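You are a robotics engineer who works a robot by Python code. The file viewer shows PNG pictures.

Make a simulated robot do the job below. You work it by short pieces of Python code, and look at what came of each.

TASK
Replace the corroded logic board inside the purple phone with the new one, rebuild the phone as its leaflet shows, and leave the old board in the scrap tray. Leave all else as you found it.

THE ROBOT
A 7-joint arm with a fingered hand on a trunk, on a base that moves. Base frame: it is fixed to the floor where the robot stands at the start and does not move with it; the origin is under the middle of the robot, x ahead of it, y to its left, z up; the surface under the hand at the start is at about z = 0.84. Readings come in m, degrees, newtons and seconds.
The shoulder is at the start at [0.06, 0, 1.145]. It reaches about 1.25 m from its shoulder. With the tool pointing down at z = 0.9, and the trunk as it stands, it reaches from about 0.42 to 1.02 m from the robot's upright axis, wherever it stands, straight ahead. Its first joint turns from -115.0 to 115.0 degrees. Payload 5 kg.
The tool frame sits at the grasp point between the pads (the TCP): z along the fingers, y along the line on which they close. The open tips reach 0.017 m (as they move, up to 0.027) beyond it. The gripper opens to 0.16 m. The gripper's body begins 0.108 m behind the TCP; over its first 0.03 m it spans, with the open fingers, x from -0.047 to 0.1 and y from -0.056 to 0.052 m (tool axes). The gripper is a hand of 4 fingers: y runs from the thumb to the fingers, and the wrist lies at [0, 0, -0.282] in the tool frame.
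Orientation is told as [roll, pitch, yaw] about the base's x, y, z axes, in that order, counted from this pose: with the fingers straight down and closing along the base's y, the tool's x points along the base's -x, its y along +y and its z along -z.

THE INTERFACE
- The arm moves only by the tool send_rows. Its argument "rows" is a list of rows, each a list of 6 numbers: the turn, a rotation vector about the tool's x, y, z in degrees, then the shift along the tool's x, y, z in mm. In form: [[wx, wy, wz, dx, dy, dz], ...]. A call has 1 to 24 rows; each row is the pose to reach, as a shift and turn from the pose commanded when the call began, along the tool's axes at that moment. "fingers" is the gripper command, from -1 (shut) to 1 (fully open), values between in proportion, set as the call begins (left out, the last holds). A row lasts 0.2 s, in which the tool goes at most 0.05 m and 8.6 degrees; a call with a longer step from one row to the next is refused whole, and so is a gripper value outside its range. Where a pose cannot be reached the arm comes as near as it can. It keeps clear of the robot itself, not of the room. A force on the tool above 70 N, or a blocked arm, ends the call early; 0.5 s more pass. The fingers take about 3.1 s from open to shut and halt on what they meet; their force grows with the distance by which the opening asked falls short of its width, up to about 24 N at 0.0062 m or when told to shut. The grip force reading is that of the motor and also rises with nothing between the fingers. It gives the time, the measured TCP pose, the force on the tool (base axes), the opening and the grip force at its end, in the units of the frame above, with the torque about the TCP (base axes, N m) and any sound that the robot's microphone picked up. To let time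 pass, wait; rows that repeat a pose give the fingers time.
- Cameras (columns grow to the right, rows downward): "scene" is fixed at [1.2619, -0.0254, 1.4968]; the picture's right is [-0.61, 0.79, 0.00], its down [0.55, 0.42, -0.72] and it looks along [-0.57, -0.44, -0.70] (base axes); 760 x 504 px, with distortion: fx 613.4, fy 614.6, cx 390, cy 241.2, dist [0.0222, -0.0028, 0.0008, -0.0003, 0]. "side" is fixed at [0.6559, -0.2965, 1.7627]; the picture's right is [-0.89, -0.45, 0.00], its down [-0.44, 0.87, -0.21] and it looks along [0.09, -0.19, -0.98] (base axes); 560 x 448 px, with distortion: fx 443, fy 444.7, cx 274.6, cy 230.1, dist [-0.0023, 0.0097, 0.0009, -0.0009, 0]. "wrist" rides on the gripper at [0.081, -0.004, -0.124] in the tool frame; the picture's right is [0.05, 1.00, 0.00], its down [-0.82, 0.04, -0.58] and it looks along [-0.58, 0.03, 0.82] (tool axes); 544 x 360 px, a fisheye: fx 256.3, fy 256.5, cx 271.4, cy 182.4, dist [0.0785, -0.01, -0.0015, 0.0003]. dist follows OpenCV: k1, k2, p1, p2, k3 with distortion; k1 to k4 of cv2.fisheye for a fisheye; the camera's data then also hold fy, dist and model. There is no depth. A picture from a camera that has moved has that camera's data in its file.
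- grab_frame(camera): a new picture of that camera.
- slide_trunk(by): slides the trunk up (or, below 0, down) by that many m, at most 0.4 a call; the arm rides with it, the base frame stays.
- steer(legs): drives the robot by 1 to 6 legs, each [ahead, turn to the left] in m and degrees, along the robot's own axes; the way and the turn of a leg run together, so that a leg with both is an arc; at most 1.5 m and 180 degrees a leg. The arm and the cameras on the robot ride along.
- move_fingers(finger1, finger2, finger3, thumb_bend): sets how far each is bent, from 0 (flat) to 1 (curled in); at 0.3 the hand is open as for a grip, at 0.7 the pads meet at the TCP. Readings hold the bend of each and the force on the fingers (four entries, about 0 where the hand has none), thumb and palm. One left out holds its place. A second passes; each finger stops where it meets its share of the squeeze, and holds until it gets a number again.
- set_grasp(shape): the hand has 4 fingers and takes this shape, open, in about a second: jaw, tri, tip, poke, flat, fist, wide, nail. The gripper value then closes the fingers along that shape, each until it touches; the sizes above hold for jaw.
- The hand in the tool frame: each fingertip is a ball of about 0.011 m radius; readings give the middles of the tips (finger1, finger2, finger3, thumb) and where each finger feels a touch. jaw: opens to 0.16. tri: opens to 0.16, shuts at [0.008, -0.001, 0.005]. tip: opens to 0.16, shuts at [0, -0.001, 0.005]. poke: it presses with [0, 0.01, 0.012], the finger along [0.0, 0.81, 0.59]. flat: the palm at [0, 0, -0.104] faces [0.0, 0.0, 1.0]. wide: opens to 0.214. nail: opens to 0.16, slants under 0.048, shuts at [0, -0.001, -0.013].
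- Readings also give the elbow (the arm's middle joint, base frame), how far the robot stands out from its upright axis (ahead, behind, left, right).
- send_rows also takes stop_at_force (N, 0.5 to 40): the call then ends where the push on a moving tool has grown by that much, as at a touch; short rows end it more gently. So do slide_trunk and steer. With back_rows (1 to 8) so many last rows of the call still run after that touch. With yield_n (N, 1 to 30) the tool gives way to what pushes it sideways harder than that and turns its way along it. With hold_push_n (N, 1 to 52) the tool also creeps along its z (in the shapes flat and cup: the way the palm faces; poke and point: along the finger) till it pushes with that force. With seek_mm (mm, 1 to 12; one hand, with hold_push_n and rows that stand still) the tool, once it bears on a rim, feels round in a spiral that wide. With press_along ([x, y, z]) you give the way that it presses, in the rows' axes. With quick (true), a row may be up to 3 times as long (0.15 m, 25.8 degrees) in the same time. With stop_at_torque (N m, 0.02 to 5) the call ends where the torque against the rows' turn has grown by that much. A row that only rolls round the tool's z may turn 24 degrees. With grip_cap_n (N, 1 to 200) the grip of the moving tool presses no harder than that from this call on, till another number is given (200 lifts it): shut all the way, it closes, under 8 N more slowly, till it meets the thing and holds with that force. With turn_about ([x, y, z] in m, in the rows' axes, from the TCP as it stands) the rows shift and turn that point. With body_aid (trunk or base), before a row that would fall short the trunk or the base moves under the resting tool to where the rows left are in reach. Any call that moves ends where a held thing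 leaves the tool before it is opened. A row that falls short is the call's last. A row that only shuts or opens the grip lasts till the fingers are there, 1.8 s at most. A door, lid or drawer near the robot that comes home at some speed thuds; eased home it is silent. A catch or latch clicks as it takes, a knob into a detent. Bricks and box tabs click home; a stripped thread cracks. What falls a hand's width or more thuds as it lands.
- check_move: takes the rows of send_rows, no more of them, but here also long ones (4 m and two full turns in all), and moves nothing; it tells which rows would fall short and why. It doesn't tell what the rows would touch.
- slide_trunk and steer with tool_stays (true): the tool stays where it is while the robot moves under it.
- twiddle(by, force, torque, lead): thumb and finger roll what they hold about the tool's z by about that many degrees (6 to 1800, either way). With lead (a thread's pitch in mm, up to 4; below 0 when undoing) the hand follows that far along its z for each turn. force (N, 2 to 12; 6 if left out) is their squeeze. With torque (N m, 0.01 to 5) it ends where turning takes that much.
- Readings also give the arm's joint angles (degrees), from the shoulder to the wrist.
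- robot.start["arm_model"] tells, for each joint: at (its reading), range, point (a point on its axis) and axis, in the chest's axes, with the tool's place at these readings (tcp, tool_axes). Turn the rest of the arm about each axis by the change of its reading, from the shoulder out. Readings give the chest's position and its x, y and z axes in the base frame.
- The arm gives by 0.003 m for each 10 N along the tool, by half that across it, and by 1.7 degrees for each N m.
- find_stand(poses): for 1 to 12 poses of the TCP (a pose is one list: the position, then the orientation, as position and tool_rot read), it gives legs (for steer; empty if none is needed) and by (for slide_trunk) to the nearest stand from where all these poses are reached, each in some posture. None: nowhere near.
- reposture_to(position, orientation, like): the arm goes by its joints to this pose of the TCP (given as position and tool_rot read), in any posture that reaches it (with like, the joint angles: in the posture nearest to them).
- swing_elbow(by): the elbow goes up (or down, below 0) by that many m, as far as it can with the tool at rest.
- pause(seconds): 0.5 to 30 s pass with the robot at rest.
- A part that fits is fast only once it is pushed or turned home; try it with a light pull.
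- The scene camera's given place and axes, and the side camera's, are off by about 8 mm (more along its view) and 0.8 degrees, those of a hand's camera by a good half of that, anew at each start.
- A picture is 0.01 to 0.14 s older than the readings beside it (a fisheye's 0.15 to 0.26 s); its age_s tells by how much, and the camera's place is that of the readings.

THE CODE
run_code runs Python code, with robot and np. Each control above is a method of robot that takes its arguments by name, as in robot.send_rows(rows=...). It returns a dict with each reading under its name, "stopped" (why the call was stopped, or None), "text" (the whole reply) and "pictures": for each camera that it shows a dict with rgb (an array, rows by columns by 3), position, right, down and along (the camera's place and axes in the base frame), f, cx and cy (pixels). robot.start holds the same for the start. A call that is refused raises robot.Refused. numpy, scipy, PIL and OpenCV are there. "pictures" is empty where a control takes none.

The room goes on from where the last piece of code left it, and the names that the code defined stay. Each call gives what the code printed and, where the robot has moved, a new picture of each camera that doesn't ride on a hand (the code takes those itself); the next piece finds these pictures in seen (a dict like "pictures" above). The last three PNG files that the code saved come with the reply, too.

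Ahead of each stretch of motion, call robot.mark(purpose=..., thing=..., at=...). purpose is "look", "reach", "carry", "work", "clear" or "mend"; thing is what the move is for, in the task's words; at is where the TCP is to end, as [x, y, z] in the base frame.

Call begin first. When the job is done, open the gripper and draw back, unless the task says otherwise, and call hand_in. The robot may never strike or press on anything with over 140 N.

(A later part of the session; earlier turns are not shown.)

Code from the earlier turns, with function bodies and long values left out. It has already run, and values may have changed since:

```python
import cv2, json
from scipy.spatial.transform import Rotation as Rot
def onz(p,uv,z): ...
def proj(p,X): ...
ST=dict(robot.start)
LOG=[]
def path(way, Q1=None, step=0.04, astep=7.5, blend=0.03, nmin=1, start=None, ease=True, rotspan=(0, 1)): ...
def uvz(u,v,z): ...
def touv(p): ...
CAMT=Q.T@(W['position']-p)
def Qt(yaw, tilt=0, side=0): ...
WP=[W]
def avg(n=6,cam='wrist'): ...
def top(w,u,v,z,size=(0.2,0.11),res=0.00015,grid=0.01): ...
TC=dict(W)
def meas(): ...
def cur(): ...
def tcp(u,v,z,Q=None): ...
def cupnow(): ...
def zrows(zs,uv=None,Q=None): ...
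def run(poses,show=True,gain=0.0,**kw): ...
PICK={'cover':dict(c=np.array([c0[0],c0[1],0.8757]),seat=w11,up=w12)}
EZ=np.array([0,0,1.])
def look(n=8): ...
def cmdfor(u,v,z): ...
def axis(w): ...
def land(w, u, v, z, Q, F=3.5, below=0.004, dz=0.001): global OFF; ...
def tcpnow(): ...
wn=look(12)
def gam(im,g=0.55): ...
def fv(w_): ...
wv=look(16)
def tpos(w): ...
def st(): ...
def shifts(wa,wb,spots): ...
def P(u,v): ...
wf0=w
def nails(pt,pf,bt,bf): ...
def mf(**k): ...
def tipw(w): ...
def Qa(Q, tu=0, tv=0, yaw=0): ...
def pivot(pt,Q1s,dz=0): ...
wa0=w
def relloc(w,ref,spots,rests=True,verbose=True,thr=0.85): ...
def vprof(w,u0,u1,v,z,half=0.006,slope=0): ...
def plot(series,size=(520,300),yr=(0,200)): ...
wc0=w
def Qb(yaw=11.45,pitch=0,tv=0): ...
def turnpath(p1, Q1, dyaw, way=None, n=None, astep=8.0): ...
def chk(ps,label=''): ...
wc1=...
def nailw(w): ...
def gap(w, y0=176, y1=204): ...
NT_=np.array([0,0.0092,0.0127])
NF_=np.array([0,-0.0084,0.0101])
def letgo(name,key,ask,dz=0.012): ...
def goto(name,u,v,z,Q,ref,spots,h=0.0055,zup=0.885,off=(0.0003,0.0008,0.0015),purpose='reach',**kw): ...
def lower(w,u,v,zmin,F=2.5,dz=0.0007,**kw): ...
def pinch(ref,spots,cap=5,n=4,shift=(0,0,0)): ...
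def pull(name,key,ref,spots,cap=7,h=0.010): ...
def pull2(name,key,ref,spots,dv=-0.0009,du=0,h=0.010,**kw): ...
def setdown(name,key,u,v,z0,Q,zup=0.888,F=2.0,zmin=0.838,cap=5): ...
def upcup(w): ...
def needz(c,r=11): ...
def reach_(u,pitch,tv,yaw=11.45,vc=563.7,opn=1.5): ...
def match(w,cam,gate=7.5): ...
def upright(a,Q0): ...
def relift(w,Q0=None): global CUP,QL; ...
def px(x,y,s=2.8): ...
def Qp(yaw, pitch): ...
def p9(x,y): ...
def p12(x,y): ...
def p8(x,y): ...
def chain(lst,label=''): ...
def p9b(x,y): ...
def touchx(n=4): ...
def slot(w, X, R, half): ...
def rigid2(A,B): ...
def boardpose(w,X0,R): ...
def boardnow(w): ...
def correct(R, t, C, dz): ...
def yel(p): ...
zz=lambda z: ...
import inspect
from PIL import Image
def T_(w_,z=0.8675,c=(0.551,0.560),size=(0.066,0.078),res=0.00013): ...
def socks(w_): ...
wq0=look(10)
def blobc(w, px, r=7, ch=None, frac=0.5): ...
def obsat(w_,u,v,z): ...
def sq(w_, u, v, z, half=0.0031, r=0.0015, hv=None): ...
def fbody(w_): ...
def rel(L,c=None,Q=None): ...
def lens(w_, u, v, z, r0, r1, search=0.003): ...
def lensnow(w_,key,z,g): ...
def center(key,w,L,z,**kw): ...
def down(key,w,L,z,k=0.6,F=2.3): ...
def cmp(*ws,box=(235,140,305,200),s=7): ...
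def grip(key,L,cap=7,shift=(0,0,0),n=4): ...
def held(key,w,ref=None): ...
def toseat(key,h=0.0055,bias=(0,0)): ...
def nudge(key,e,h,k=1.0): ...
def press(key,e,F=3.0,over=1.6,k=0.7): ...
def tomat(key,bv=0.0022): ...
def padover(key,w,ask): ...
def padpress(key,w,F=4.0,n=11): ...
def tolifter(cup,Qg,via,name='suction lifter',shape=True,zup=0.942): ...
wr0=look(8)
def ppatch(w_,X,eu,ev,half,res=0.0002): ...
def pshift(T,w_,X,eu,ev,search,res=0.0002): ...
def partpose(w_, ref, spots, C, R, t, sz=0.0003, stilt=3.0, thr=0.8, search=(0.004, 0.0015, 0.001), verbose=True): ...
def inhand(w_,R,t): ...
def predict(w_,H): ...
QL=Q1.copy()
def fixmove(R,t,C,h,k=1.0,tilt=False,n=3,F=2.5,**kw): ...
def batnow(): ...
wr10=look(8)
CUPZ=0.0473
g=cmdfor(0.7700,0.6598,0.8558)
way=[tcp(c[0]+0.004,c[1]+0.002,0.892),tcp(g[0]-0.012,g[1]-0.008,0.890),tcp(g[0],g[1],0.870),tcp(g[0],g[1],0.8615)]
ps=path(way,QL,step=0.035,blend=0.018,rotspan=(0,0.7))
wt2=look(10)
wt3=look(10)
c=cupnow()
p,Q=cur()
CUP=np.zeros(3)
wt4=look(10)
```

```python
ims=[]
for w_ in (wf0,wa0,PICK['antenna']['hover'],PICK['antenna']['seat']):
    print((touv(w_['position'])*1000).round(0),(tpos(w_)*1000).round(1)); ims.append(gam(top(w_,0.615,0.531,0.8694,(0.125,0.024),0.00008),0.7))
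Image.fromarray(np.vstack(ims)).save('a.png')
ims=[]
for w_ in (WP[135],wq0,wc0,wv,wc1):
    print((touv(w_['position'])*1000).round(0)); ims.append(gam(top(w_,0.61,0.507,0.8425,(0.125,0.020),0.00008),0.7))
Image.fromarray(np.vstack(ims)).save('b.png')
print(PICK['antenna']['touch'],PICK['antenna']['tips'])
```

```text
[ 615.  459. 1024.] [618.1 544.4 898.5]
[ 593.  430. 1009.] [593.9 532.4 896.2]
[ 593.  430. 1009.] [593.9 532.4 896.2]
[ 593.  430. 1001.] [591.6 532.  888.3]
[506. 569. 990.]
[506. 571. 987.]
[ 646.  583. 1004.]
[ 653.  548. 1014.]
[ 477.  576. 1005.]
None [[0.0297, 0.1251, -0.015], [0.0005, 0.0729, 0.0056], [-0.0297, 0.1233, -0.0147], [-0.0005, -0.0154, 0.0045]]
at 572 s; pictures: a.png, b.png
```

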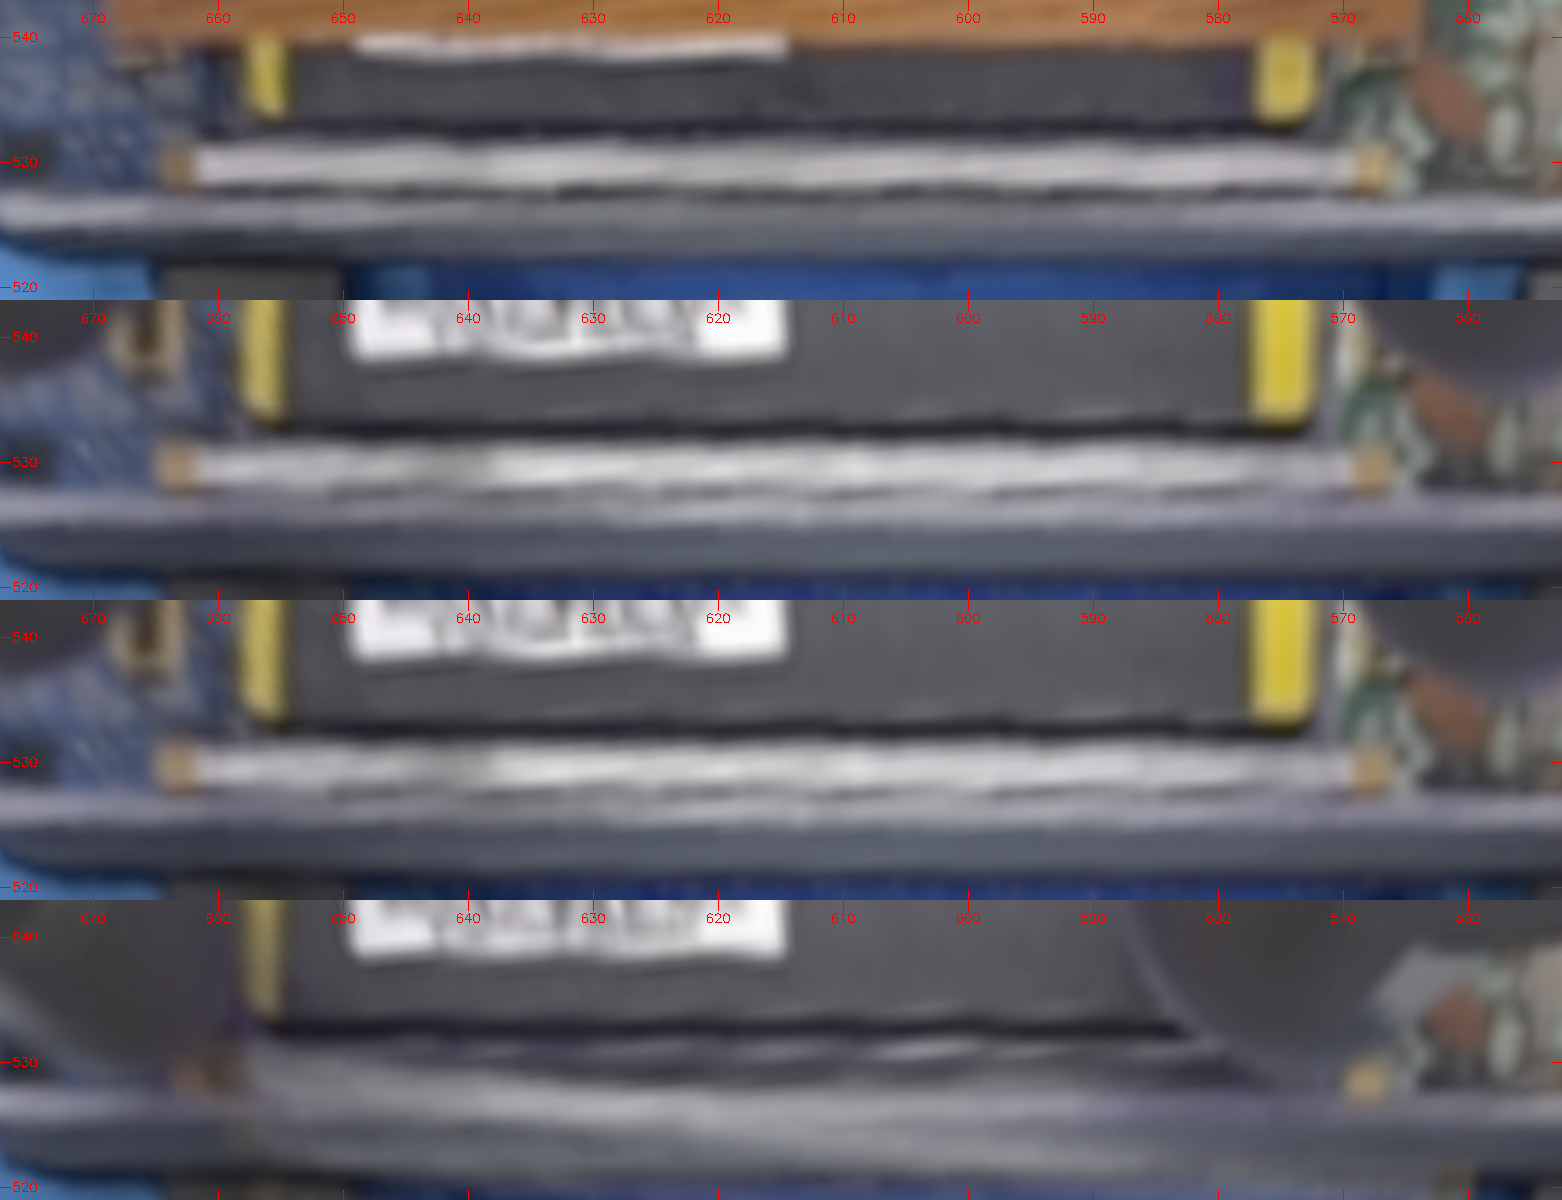

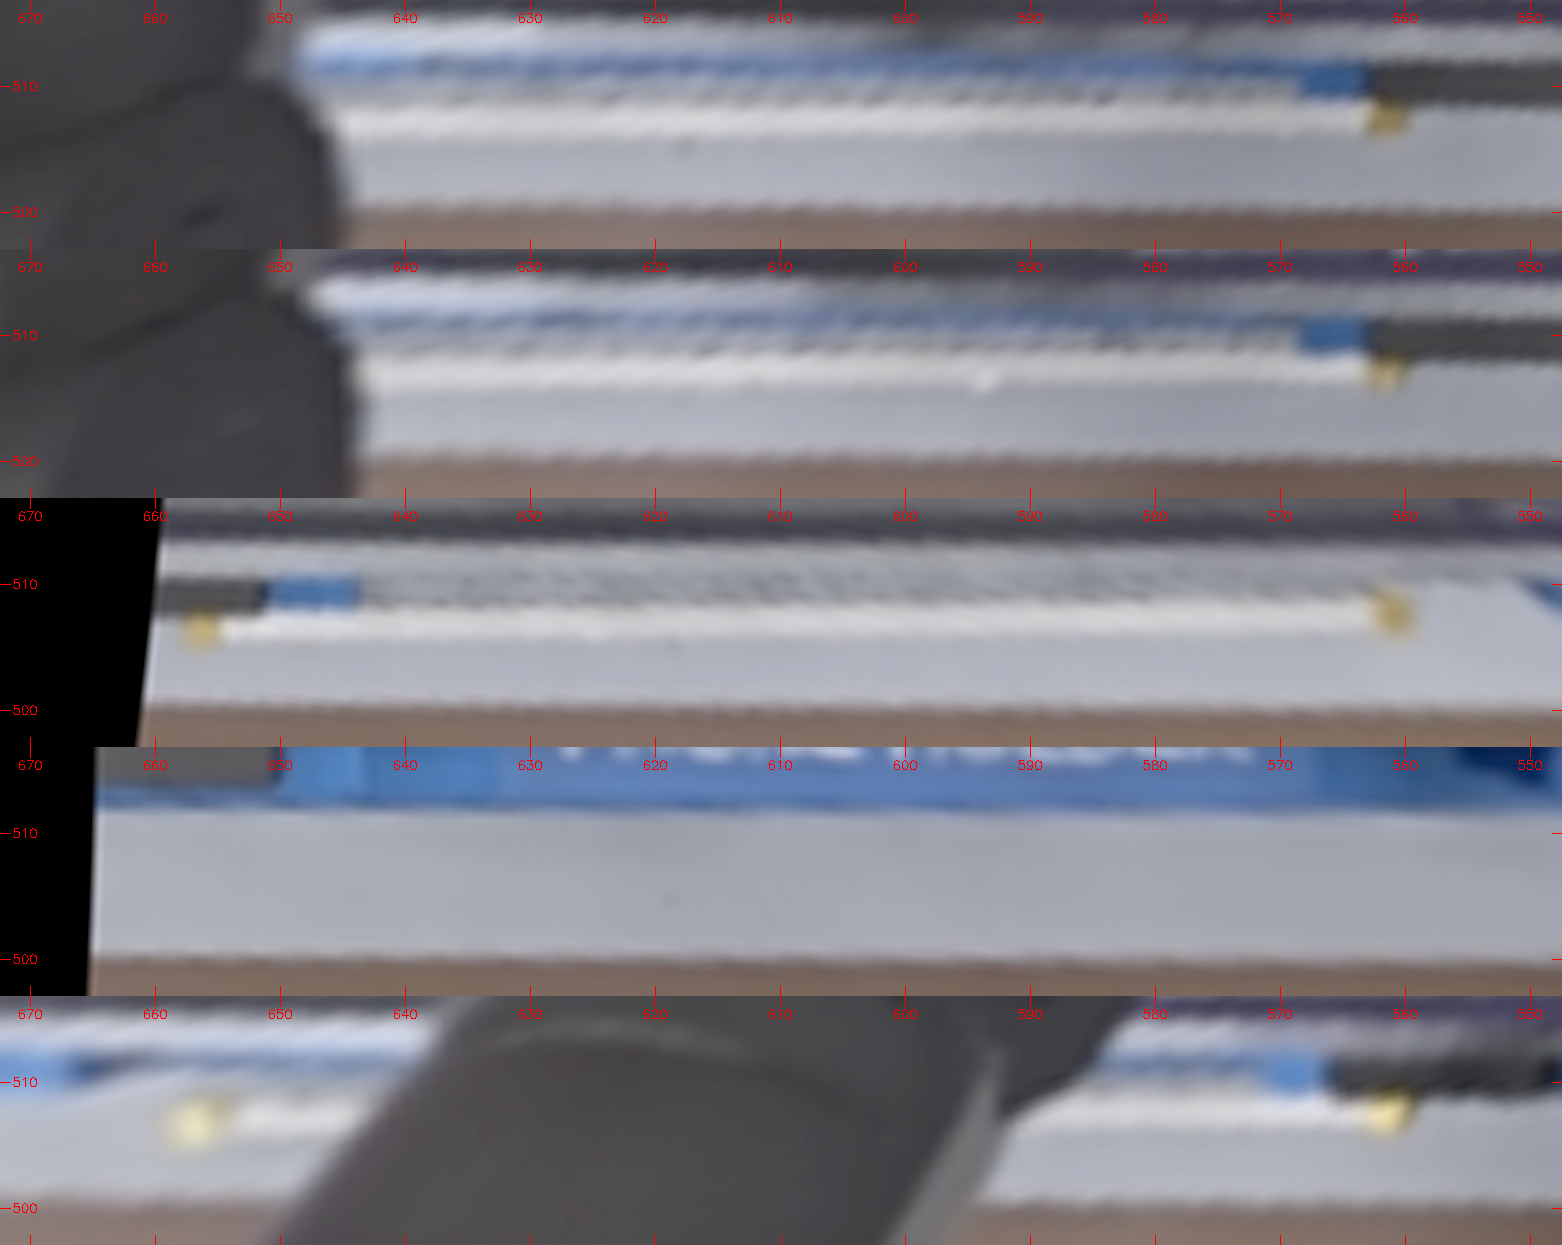

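```python
idx=[i for i,w_ in enumerate(WP) if 'vis' in w_ and touv(w_['position'])[1]<0.47 and 0.5<touv(w_['position'])[0]<0.7]
for i in idx: print(i,(touv(WP[i]['position'])*1000).round(0),(tpos(WP[i])*1000).round(1), WP[i] is wn, WP[i] is wa0)
w_=wn; Image.fromarray(gam(Image.fromarray(w_['rgb']).crop((190,60,400,200)).resize((1575,1050),Image.LANCZOS),0.8)).save('a.png')
```

```text
9 [ 593.  468. 1052.] [601.6 557.1 929.4] False False
10 [ 593.  470. 1047.] [601.3 558.4 923.8] False False
39 [ 555.  461. 1047.] [565.1 550.2 925. ] False False
40 [ 553.  458. 1042.] [563.  547.1 919.5] False False
41 [ 553.  458. 1049.] [563.2 547.5 925.9] False False
42 [ 554.  459. 1041.] [563.8 548.8 918.7] False False
43 [ 554.  459. 1043.] [564.3 548.7 920.6] False False
64 [ 615.  459. 1024.] [618.1 544.4 898.5] False False
65 [ 594.  458. 1019.] [595.4 544.1 893.1] False False
66 [ 591.  458. 1012.] [592.7 544.1 886.3] False False
67 [ 590.  459. 1012.] [592.8 543.8 886.2] False False
68 [ 590.  459. 1013.] [592.5 544.  886.9] False False
69 [ 590.  458. 1019.] [592.9 543.4 893.1] False False
72 [ 593.  430. 1009.] [593.9 532.4 896.2] False True
73 [593. 429. 999.] [594.1 530.9 886.1] False False
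74 [ 593.  429. 1001.] [592.9 530.7 888.1] False False
75 [ 593.  430. 1001.] [594.3 531.5 887.8] False False
76 [ 595.  429. 1000.] [595.  531.6 887.8] False False
77 [ 594.  430. 1000.] [593.8 531.7 887.8] False False
78 [ 595.  429. 1000.] [593.9 531.6 887.8] False False
79 [ 594.  430. 1000.] [591.7 532.  887.4] False False
80 [ 593.  430. 1001.] [591.6 532.  888.3] False False
81 [ 593.  430. 1010.] [591.2 532.  897. ] False False
82 [ 593.  430. 1010.] [591.2 532.  897. ] False False
at 572 s; pictures: a.png
```

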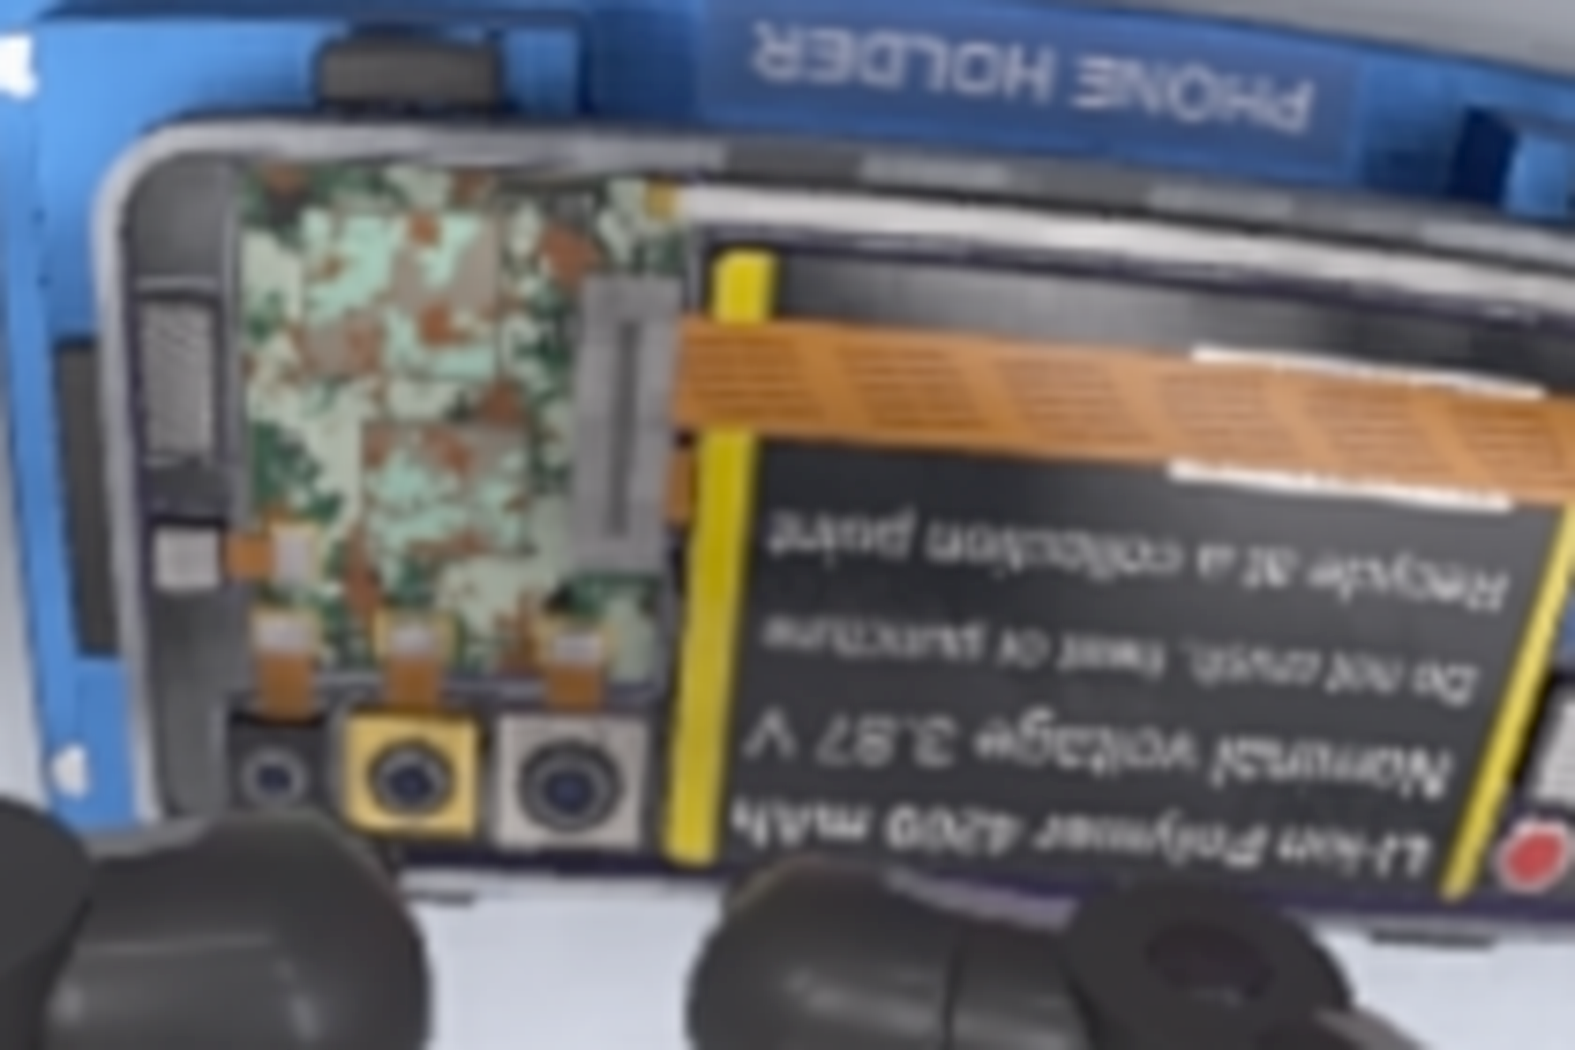

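```python
ims=[gam(top(WP[82],0.61,0.507,0.8425,(0.125,0.022),0.00008),0.8),gam(top(wa0,0.6155,0.530,0.8694,(0.125,0.022),0.00008),0.8)]
def endv(w_,u,v,z): return cv2.resize(gam(top(w_,u,v,z,(0.016,0.013),0.00004,0.002*2.5),0.8),None,fx=0.975,fy=0.975)
row=np.hstack([endv(WP[82],0.655,0.507,0.8425),endv(WP[82],0.563,0.507,0.8425),endv(wa0,0.661,0.53,0.8694),endv(wa0,0.570,0.53,0.8694)])
row=cv2.resize(row,(ims[0].shape[1],row.shape[0]))
row2=np.hstack([endv(wc0,0.655,0.507,0.8425),endv(wc0,0.563,0.507,0.8425),endv(wv,0.661,0.53,0.8694),endv(wv,0.570,0.53,0.8694)]); row2=cv2.resize(row2,(ims[0].shape[1],row2.shape[0]))
Image.fromarray(np.vstack(ims+[row,row2])).save('a.png')
for r in LOG:
    if 176<r['clock']<197: print(r['clock'],(touv(np.array(r['position']))*1000).round(1),r['tool_rot'],r['width'],r['finger_force'],r['force'],r.get('heard'),r.get('touch'))
```

```text
177.8 [593.8 531.8 892.7] [-0.7, -8.0, -78.5] 0.145 0.1 [1.0, 1.0, 0.1] None None
180.5 [594.8 530.3 886.9] [-0.8, -8.0, -78.5] 0.1431 1.2 [-0.3, -0.5, 1.3] None [None, None, None, [0.0071, -0.0326, 0.0185]]
181.4 [593.3 529.7 887.4] [-1.1, -8.0, -78.5] 0.1411 3.4 [-3.6, 0.9, 6.3] pop [None, None, None, [0.0066, -0.0315, 0.0209]]
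182.7 [595.5 531.3 887.9] [-0.6, -7.9, -78.3] 0.1394 2.4 [-2.2, 1.0, 3.7] snap [None, [0.0061, 0.0677, 0.0179], None, [0.0059, -0.0289, 0.0218]]
183.7 [595.4 531.4 887.8] [-0.7, -8.1, -78.4] 0.1391 1.4 [-0.2, -1.2, 3.6] None [None, None, None, [0.007, -0.0291, 0.0209]]
185.1 [595.5 531.7 887.9] [-1.4, -8.2, -78.4] 0.1394 0.4 [-0.2, 0.1, 1.0] None [None, None, None, [0.0072, -0.0294, 0.0215]]
186.1 [595.4 531.8 887.7] [-1.6, -8.1, -78.4] 0.1394 0.2 [1.0, 0.3, 1.6] None [None, None, None, [0.0072, -0.0295, 0.0211]]
186.7 [594.9 531.6 887.7] [-2.0, -8.2, -78.4] 0.1394 0.0 [0.0, -0.9, 0.6] None None
187.9 [591.8 532.1 887.6] [-2.2, -7.9, -78.3] 0.1345 10.1 [-8.9, -1.4, -0.1] None [None, [0.0056, 0.0748, 0.0174], None, [0.0058, -0.0234, 0.0188]]
189.1 [591.5 532.1 888.6] [-2.2, -7.9, -78.4] 0.13 0.0 [-0.4, 0.7, 0.2] pop None
191.9 [590.6 531.1 897.7] [-2.1, -7.9, -78.4] 0.1306 0.0 [-0.2, 0.1, -0.1] None None
192.8 [590.7 531.3 897.6] [-2.1, -7.9, -78.4] 0.1591 0.1 [0.0, 0.0, -0.2] None None
at 572 s; pictures: a.png
```

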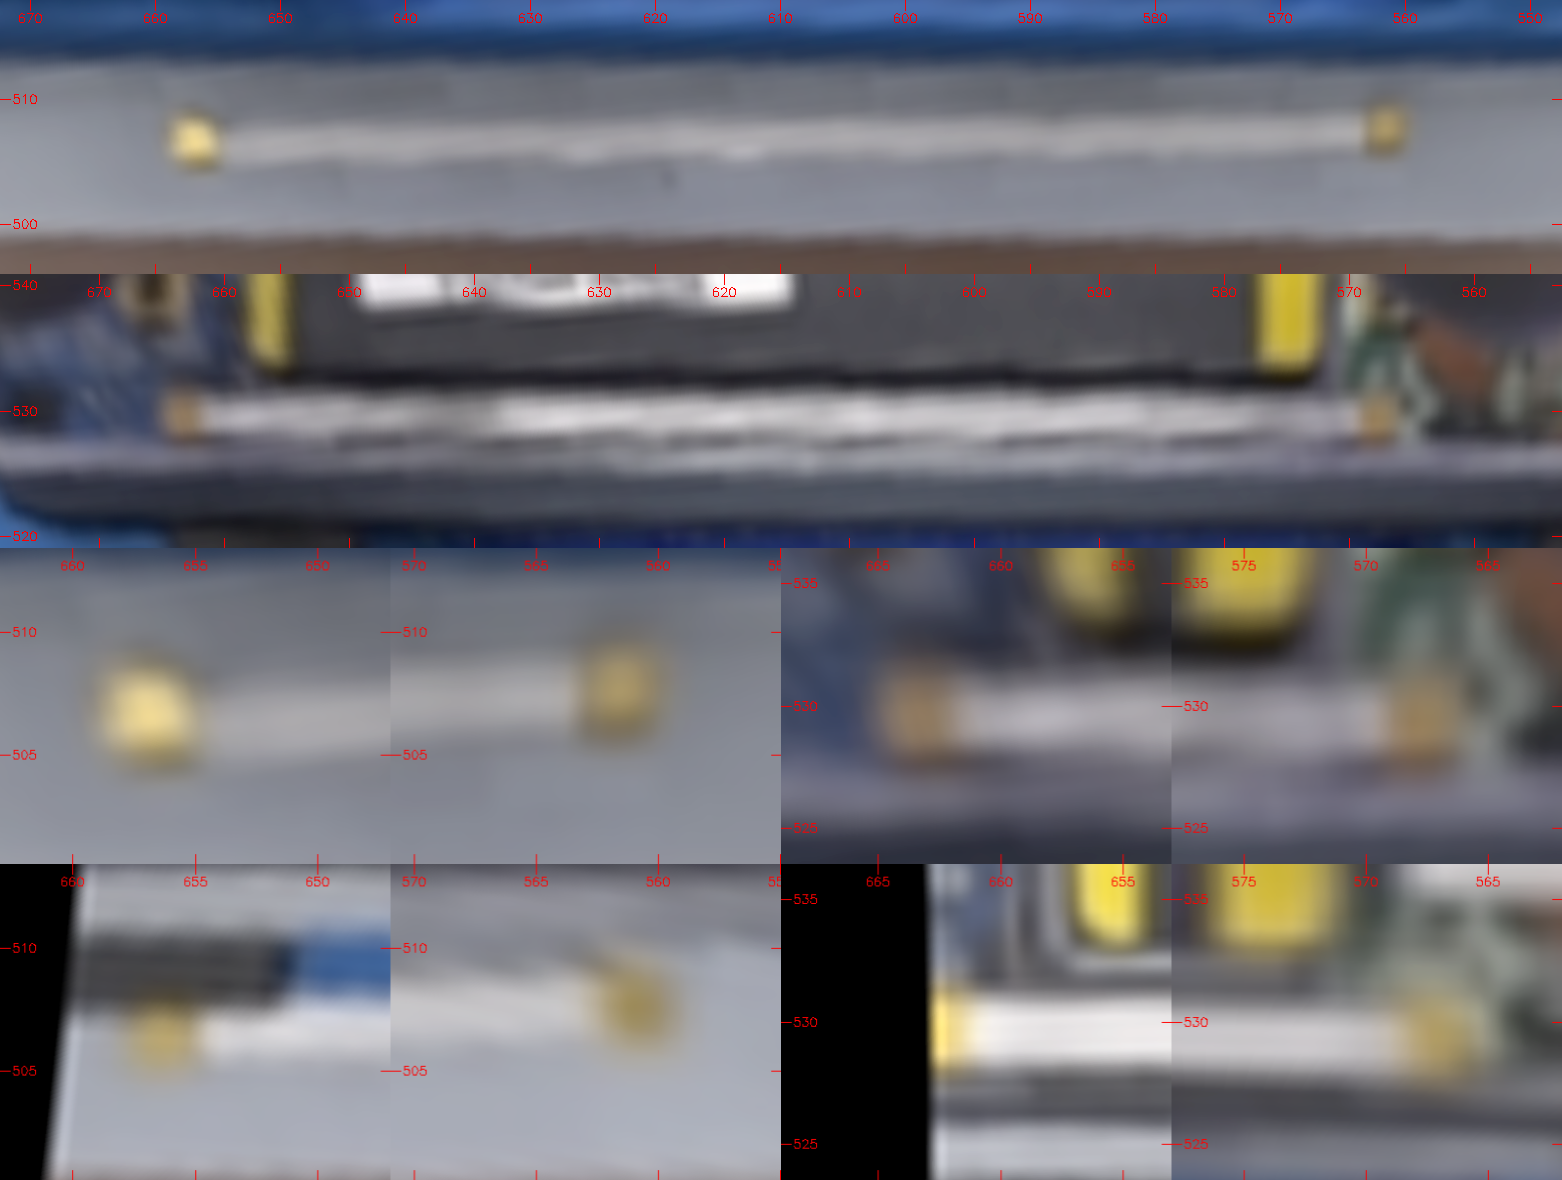

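```python
for r in LOG:
    if 153<r['clock']<193: print(r['clock'],(touv(np.array(r['position']))*1000).round(1),r['tool_rot'],r['shape'],'w',r['width'],'g',r['finger_force'],r['bend'],'tips',r['fingertips'][1],r['fingertips'][3],'touch',[t for t in (r.get('touch') or []) if t],'ff',r['finger forces'][1],r['finger forces'][4],'F',r['force'],r.get('heard',''))
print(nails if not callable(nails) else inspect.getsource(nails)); print(NT_,NF_)
ims=[gam(Image.fromarray(w_['rgb']).crop((150,95,470,235)).resize((1600,700),Image.LANCZOS),0.7) for w_ in (WP[69],WP[79])]
Image.fromarray(np.vstack(ims)).save('a.png')
```

```text
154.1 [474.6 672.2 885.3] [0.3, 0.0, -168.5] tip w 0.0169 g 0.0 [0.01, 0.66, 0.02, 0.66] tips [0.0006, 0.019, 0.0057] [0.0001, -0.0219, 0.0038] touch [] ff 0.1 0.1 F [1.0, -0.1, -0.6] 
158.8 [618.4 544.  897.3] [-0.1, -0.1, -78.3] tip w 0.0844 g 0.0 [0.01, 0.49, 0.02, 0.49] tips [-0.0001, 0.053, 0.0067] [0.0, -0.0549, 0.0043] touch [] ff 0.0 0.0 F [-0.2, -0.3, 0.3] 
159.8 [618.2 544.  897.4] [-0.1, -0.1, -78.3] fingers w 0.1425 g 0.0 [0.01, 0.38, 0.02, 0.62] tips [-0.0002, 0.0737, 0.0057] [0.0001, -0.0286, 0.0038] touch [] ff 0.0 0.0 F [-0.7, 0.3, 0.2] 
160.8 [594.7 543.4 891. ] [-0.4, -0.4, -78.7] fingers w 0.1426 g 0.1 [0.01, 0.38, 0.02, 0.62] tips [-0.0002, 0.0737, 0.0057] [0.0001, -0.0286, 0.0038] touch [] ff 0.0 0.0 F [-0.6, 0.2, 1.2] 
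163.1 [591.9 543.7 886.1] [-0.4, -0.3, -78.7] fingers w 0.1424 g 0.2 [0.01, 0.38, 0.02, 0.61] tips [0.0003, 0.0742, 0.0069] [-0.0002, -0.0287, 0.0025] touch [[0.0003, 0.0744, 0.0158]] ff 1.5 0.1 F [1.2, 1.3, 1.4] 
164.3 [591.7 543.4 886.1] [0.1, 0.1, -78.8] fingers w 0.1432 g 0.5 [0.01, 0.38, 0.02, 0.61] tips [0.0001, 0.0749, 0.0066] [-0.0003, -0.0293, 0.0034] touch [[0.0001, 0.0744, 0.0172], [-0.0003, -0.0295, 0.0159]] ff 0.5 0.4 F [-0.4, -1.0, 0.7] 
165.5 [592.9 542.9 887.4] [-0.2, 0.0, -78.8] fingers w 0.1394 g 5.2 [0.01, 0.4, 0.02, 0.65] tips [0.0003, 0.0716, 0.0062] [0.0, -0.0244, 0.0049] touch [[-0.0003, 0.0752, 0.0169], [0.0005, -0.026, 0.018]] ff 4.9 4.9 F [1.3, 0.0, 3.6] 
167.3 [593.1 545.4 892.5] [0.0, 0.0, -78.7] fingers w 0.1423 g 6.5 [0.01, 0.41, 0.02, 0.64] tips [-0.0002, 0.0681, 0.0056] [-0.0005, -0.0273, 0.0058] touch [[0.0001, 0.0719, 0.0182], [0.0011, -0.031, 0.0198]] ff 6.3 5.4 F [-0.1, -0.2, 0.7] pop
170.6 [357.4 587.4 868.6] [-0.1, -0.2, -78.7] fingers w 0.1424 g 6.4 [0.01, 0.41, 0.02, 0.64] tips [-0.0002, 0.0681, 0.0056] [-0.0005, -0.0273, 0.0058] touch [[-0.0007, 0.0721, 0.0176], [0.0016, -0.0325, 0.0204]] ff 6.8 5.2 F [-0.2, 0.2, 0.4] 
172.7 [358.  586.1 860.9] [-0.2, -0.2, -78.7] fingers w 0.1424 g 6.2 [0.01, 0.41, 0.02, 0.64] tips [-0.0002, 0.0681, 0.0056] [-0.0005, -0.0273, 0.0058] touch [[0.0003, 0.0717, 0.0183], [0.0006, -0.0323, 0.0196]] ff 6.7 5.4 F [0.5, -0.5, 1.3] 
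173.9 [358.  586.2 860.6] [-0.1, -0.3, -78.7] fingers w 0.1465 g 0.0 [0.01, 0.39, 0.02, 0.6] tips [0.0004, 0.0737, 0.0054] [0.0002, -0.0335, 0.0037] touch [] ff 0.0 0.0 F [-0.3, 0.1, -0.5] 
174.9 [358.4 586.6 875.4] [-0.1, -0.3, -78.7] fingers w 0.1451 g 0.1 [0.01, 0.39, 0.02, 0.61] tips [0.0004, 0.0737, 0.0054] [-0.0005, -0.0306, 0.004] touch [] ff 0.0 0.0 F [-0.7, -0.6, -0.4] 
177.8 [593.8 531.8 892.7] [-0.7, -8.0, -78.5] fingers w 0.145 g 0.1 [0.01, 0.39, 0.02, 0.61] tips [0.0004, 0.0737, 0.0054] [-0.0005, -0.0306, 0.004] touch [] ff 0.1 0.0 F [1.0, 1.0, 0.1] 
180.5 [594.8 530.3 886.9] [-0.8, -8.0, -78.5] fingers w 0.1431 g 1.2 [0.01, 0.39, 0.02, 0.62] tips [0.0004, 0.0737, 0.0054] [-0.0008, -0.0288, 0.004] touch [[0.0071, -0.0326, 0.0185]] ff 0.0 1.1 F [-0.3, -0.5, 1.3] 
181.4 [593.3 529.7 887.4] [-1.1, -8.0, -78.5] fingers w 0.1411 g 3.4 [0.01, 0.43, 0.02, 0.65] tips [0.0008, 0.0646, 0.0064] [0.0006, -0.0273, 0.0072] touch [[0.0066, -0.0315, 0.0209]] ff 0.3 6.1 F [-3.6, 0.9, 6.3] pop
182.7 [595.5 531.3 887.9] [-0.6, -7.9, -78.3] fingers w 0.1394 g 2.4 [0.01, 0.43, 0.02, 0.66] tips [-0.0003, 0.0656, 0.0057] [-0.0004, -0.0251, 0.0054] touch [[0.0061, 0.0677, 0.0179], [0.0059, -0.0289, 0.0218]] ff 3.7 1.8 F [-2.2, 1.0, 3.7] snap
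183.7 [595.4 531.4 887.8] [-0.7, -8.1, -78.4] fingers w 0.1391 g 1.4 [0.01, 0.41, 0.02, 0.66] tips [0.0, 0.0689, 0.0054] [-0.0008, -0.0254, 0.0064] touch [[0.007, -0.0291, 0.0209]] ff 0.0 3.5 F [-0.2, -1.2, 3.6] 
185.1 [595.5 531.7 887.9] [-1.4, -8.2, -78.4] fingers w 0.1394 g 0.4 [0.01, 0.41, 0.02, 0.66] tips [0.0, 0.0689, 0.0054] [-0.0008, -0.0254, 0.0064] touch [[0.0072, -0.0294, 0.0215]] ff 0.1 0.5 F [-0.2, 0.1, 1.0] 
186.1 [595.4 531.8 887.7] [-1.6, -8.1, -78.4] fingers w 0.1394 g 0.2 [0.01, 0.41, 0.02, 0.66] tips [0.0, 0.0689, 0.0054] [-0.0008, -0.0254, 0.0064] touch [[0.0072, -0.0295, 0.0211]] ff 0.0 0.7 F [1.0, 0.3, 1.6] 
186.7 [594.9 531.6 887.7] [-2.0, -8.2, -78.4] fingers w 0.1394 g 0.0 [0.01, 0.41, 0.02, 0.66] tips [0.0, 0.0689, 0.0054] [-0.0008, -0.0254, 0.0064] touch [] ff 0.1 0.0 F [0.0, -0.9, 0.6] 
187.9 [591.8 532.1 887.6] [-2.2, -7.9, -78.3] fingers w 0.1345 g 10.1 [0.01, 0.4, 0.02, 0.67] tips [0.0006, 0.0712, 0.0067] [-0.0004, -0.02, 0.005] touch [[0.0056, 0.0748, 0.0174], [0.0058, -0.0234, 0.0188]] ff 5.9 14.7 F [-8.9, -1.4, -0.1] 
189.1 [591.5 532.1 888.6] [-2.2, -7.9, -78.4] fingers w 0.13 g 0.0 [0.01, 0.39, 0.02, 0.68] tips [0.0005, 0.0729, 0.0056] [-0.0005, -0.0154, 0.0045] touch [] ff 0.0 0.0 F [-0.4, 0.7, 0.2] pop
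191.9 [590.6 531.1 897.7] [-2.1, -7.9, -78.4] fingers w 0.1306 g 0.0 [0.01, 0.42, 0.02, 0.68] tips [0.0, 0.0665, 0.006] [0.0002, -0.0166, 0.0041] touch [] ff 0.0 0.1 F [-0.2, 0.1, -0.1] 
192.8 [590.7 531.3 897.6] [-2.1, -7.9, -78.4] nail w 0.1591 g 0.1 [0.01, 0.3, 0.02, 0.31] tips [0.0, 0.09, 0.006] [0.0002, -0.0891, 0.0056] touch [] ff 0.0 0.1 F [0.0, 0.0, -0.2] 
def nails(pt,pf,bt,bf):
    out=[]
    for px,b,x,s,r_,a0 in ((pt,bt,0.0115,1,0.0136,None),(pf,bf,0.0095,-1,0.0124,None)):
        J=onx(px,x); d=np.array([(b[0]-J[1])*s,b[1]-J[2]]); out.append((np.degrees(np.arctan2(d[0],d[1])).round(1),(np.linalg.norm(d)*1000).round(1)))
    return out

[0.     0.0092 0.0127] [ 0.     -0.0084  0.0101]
at 572 s; pictures: a.png
```

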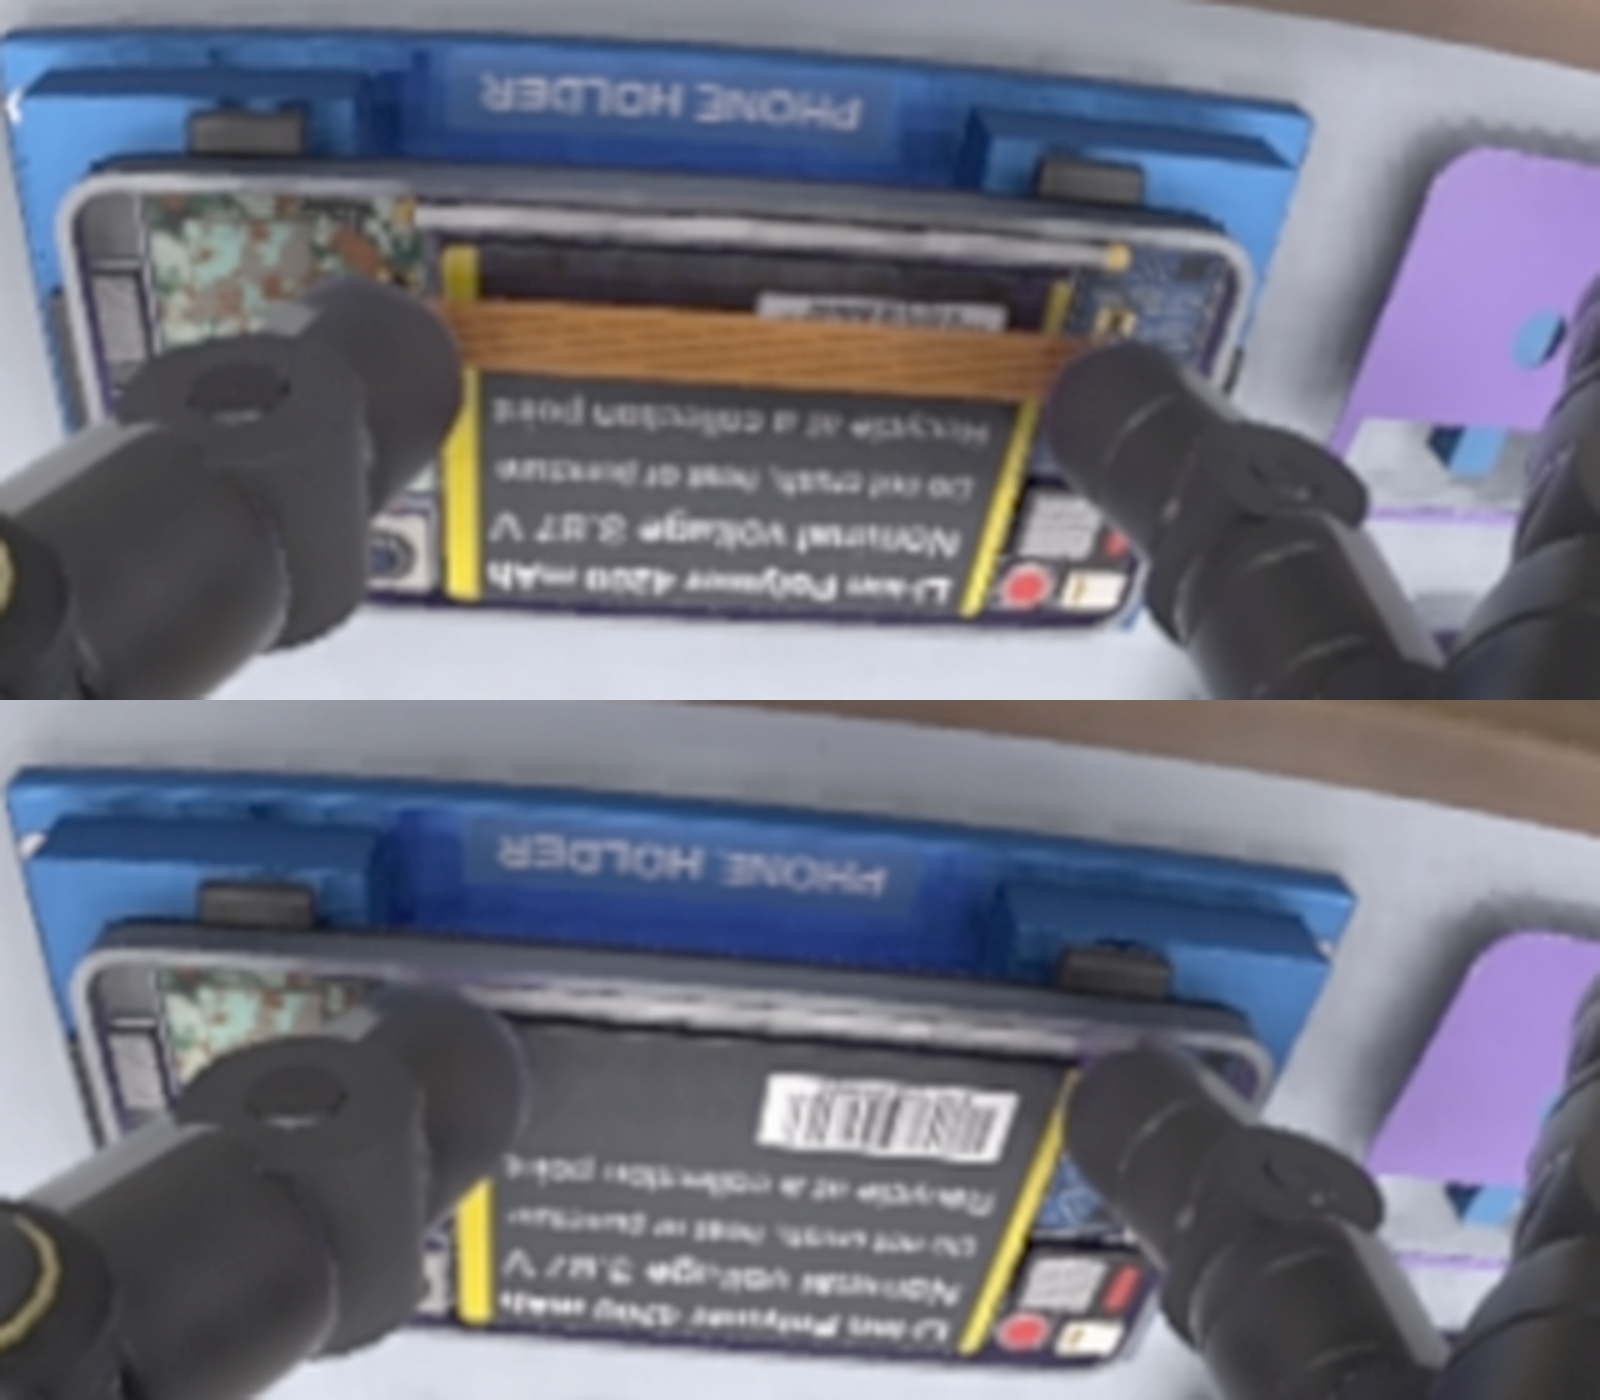

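```python
s=avg(6,'scene'); pm,Qm=meas()
box=(160,40,370,290); S_=5; im=np.array(Image.fromarray(s['rgb']).crop(box).resize(((box[2]-box[0])*S_,(box[3]-box[1])*S_),Image.LANCZOS))
def dl(a,b,col):
    q=(proj(s,np.array([a,b])@Qm.T+pm)-box[:2]+0.5)*S_; cv2.line(im,tuple(q[0].astype(int)),tuple(q[1].astype(int)),col,1)
for x in (-0.1,-0.075,-0.05,0,0.05,0.075,0.1,0.125): dl((x,0,0),(x,0,-0.3),(255,0,0) if x else (255,255,0))
for z in np.arange(0,-0.31,-0.05): dl((-0.1,0,z),(0.125,0,z),(0,160,0))
Image.fromarray(im).save('a.png'); print(CAMT if 'CAMT' in globals() else '')
```

```text
[ 0.081  -0.0037 -0.125 ]
at 572 s; pictures: a.png
```

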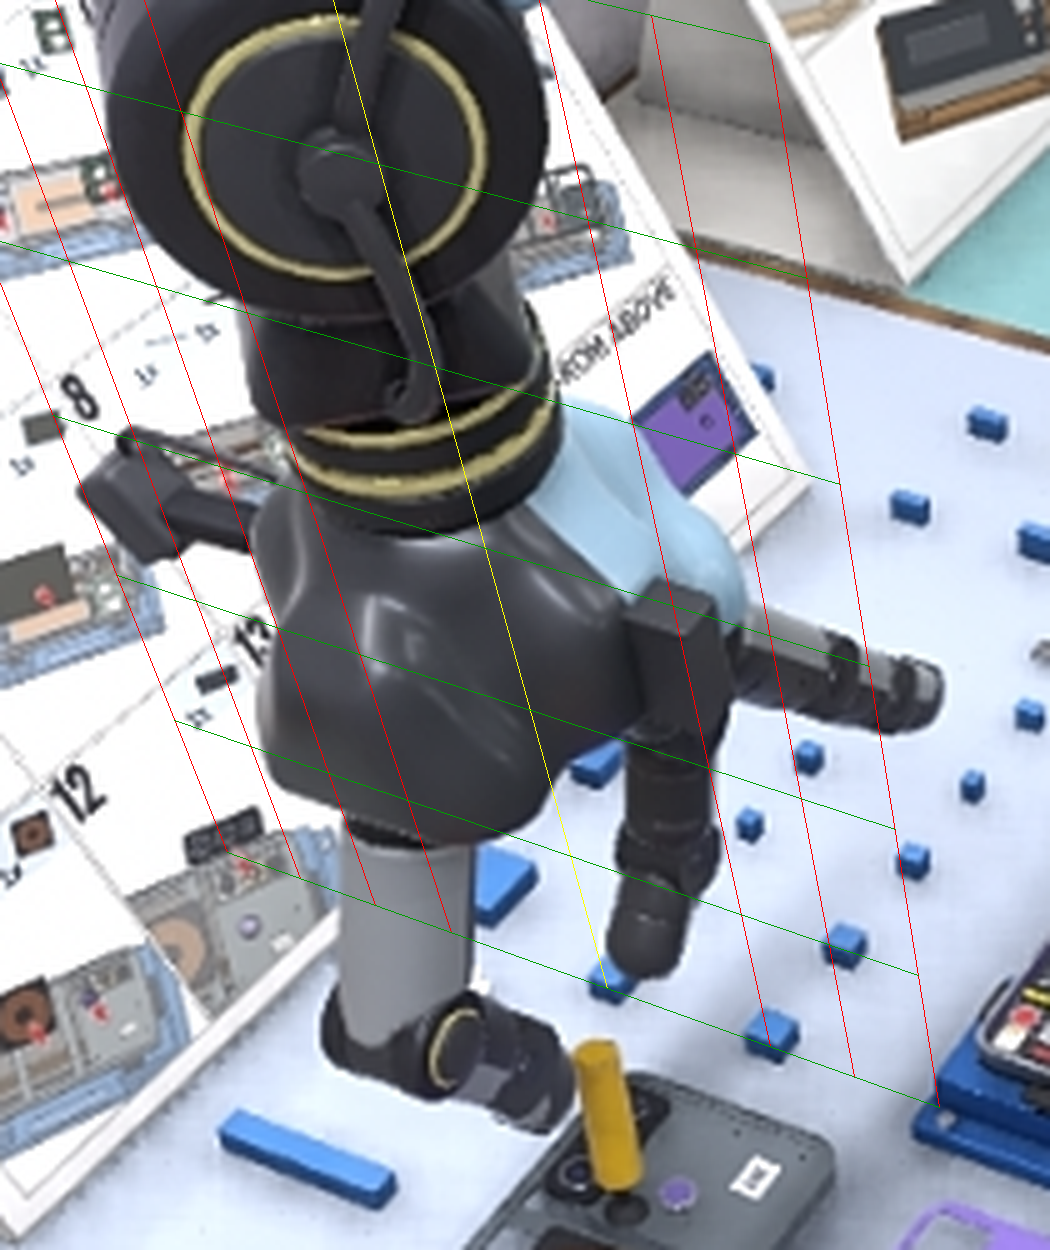

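```python
def balls(w_,tips,box,S_=8,rr=(0.0105,0.0115)):
    im=np.array(Image.fromarray(gam(w_['rgb'],0.6)).crop(box).resize(((box[2]-box[0])*S_,(box[3]-box[1])*S_),Image.LANCZOS)); pv,Qv=w_['vis']
    for tp_,r_ in zip((tips[1],tips[3]),rr):
        X=pv+Qv@np.array(tp_); d=X-w_['position']; d/=np.linalg.norm(d); a=np.cross(d,[0.3,0.5,0.1]); a/=np.linalg.norm(a); b=np.cross(d,a); t=np.linspace(0,2*np.pi,40)[:,None]
        for q in (proj(w_,X+r_*(a*np.cos(t)+b*np.sin(t)))-box[:2]+0.5)*S_: cv2.circle(im,tuple(q.astype(int)),1,(255,0,0),-1)
        cv2.circle(im,tuple(((proj(w_,X)[0]-box[:2]+0.5)*S_).astype(int)),3,(255,255,0),-1)
    return im
tipsat=lambda t:[r for r in LOG if abs(r['clock']-t)<0.06][-1]['fingertips']
Image.fromarray(np.vstack([balls(wt4,ST['fingertips'],(110,140,430,200),5),balls(WP[64],tipsat(159.8),(110,130,430,200),5),balls(wr0,tipsat(541.5),(110,135,430,200),5)])).save('a.png')
QA1=Qa(Qt(-78.55),0,4.0)
print(np.round(touv(QA1[:,2]),3),np.round(touv(QA1[:,1]),3))
c=tcpnow()
P1=uvz(0.587,0.5025,0.863)
ps=turnpath(P1+EZ*0.03,QA1,-180,way=[uvz(0.70,0.60,0.945)],n=24); chk(ps,'to antenna')
```

```text
[ 0.     0.07  -0.998] [ 1. -0. -0.]
to antenna every row is in reach
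at 572 s; pictures: scene, side, a.png
```

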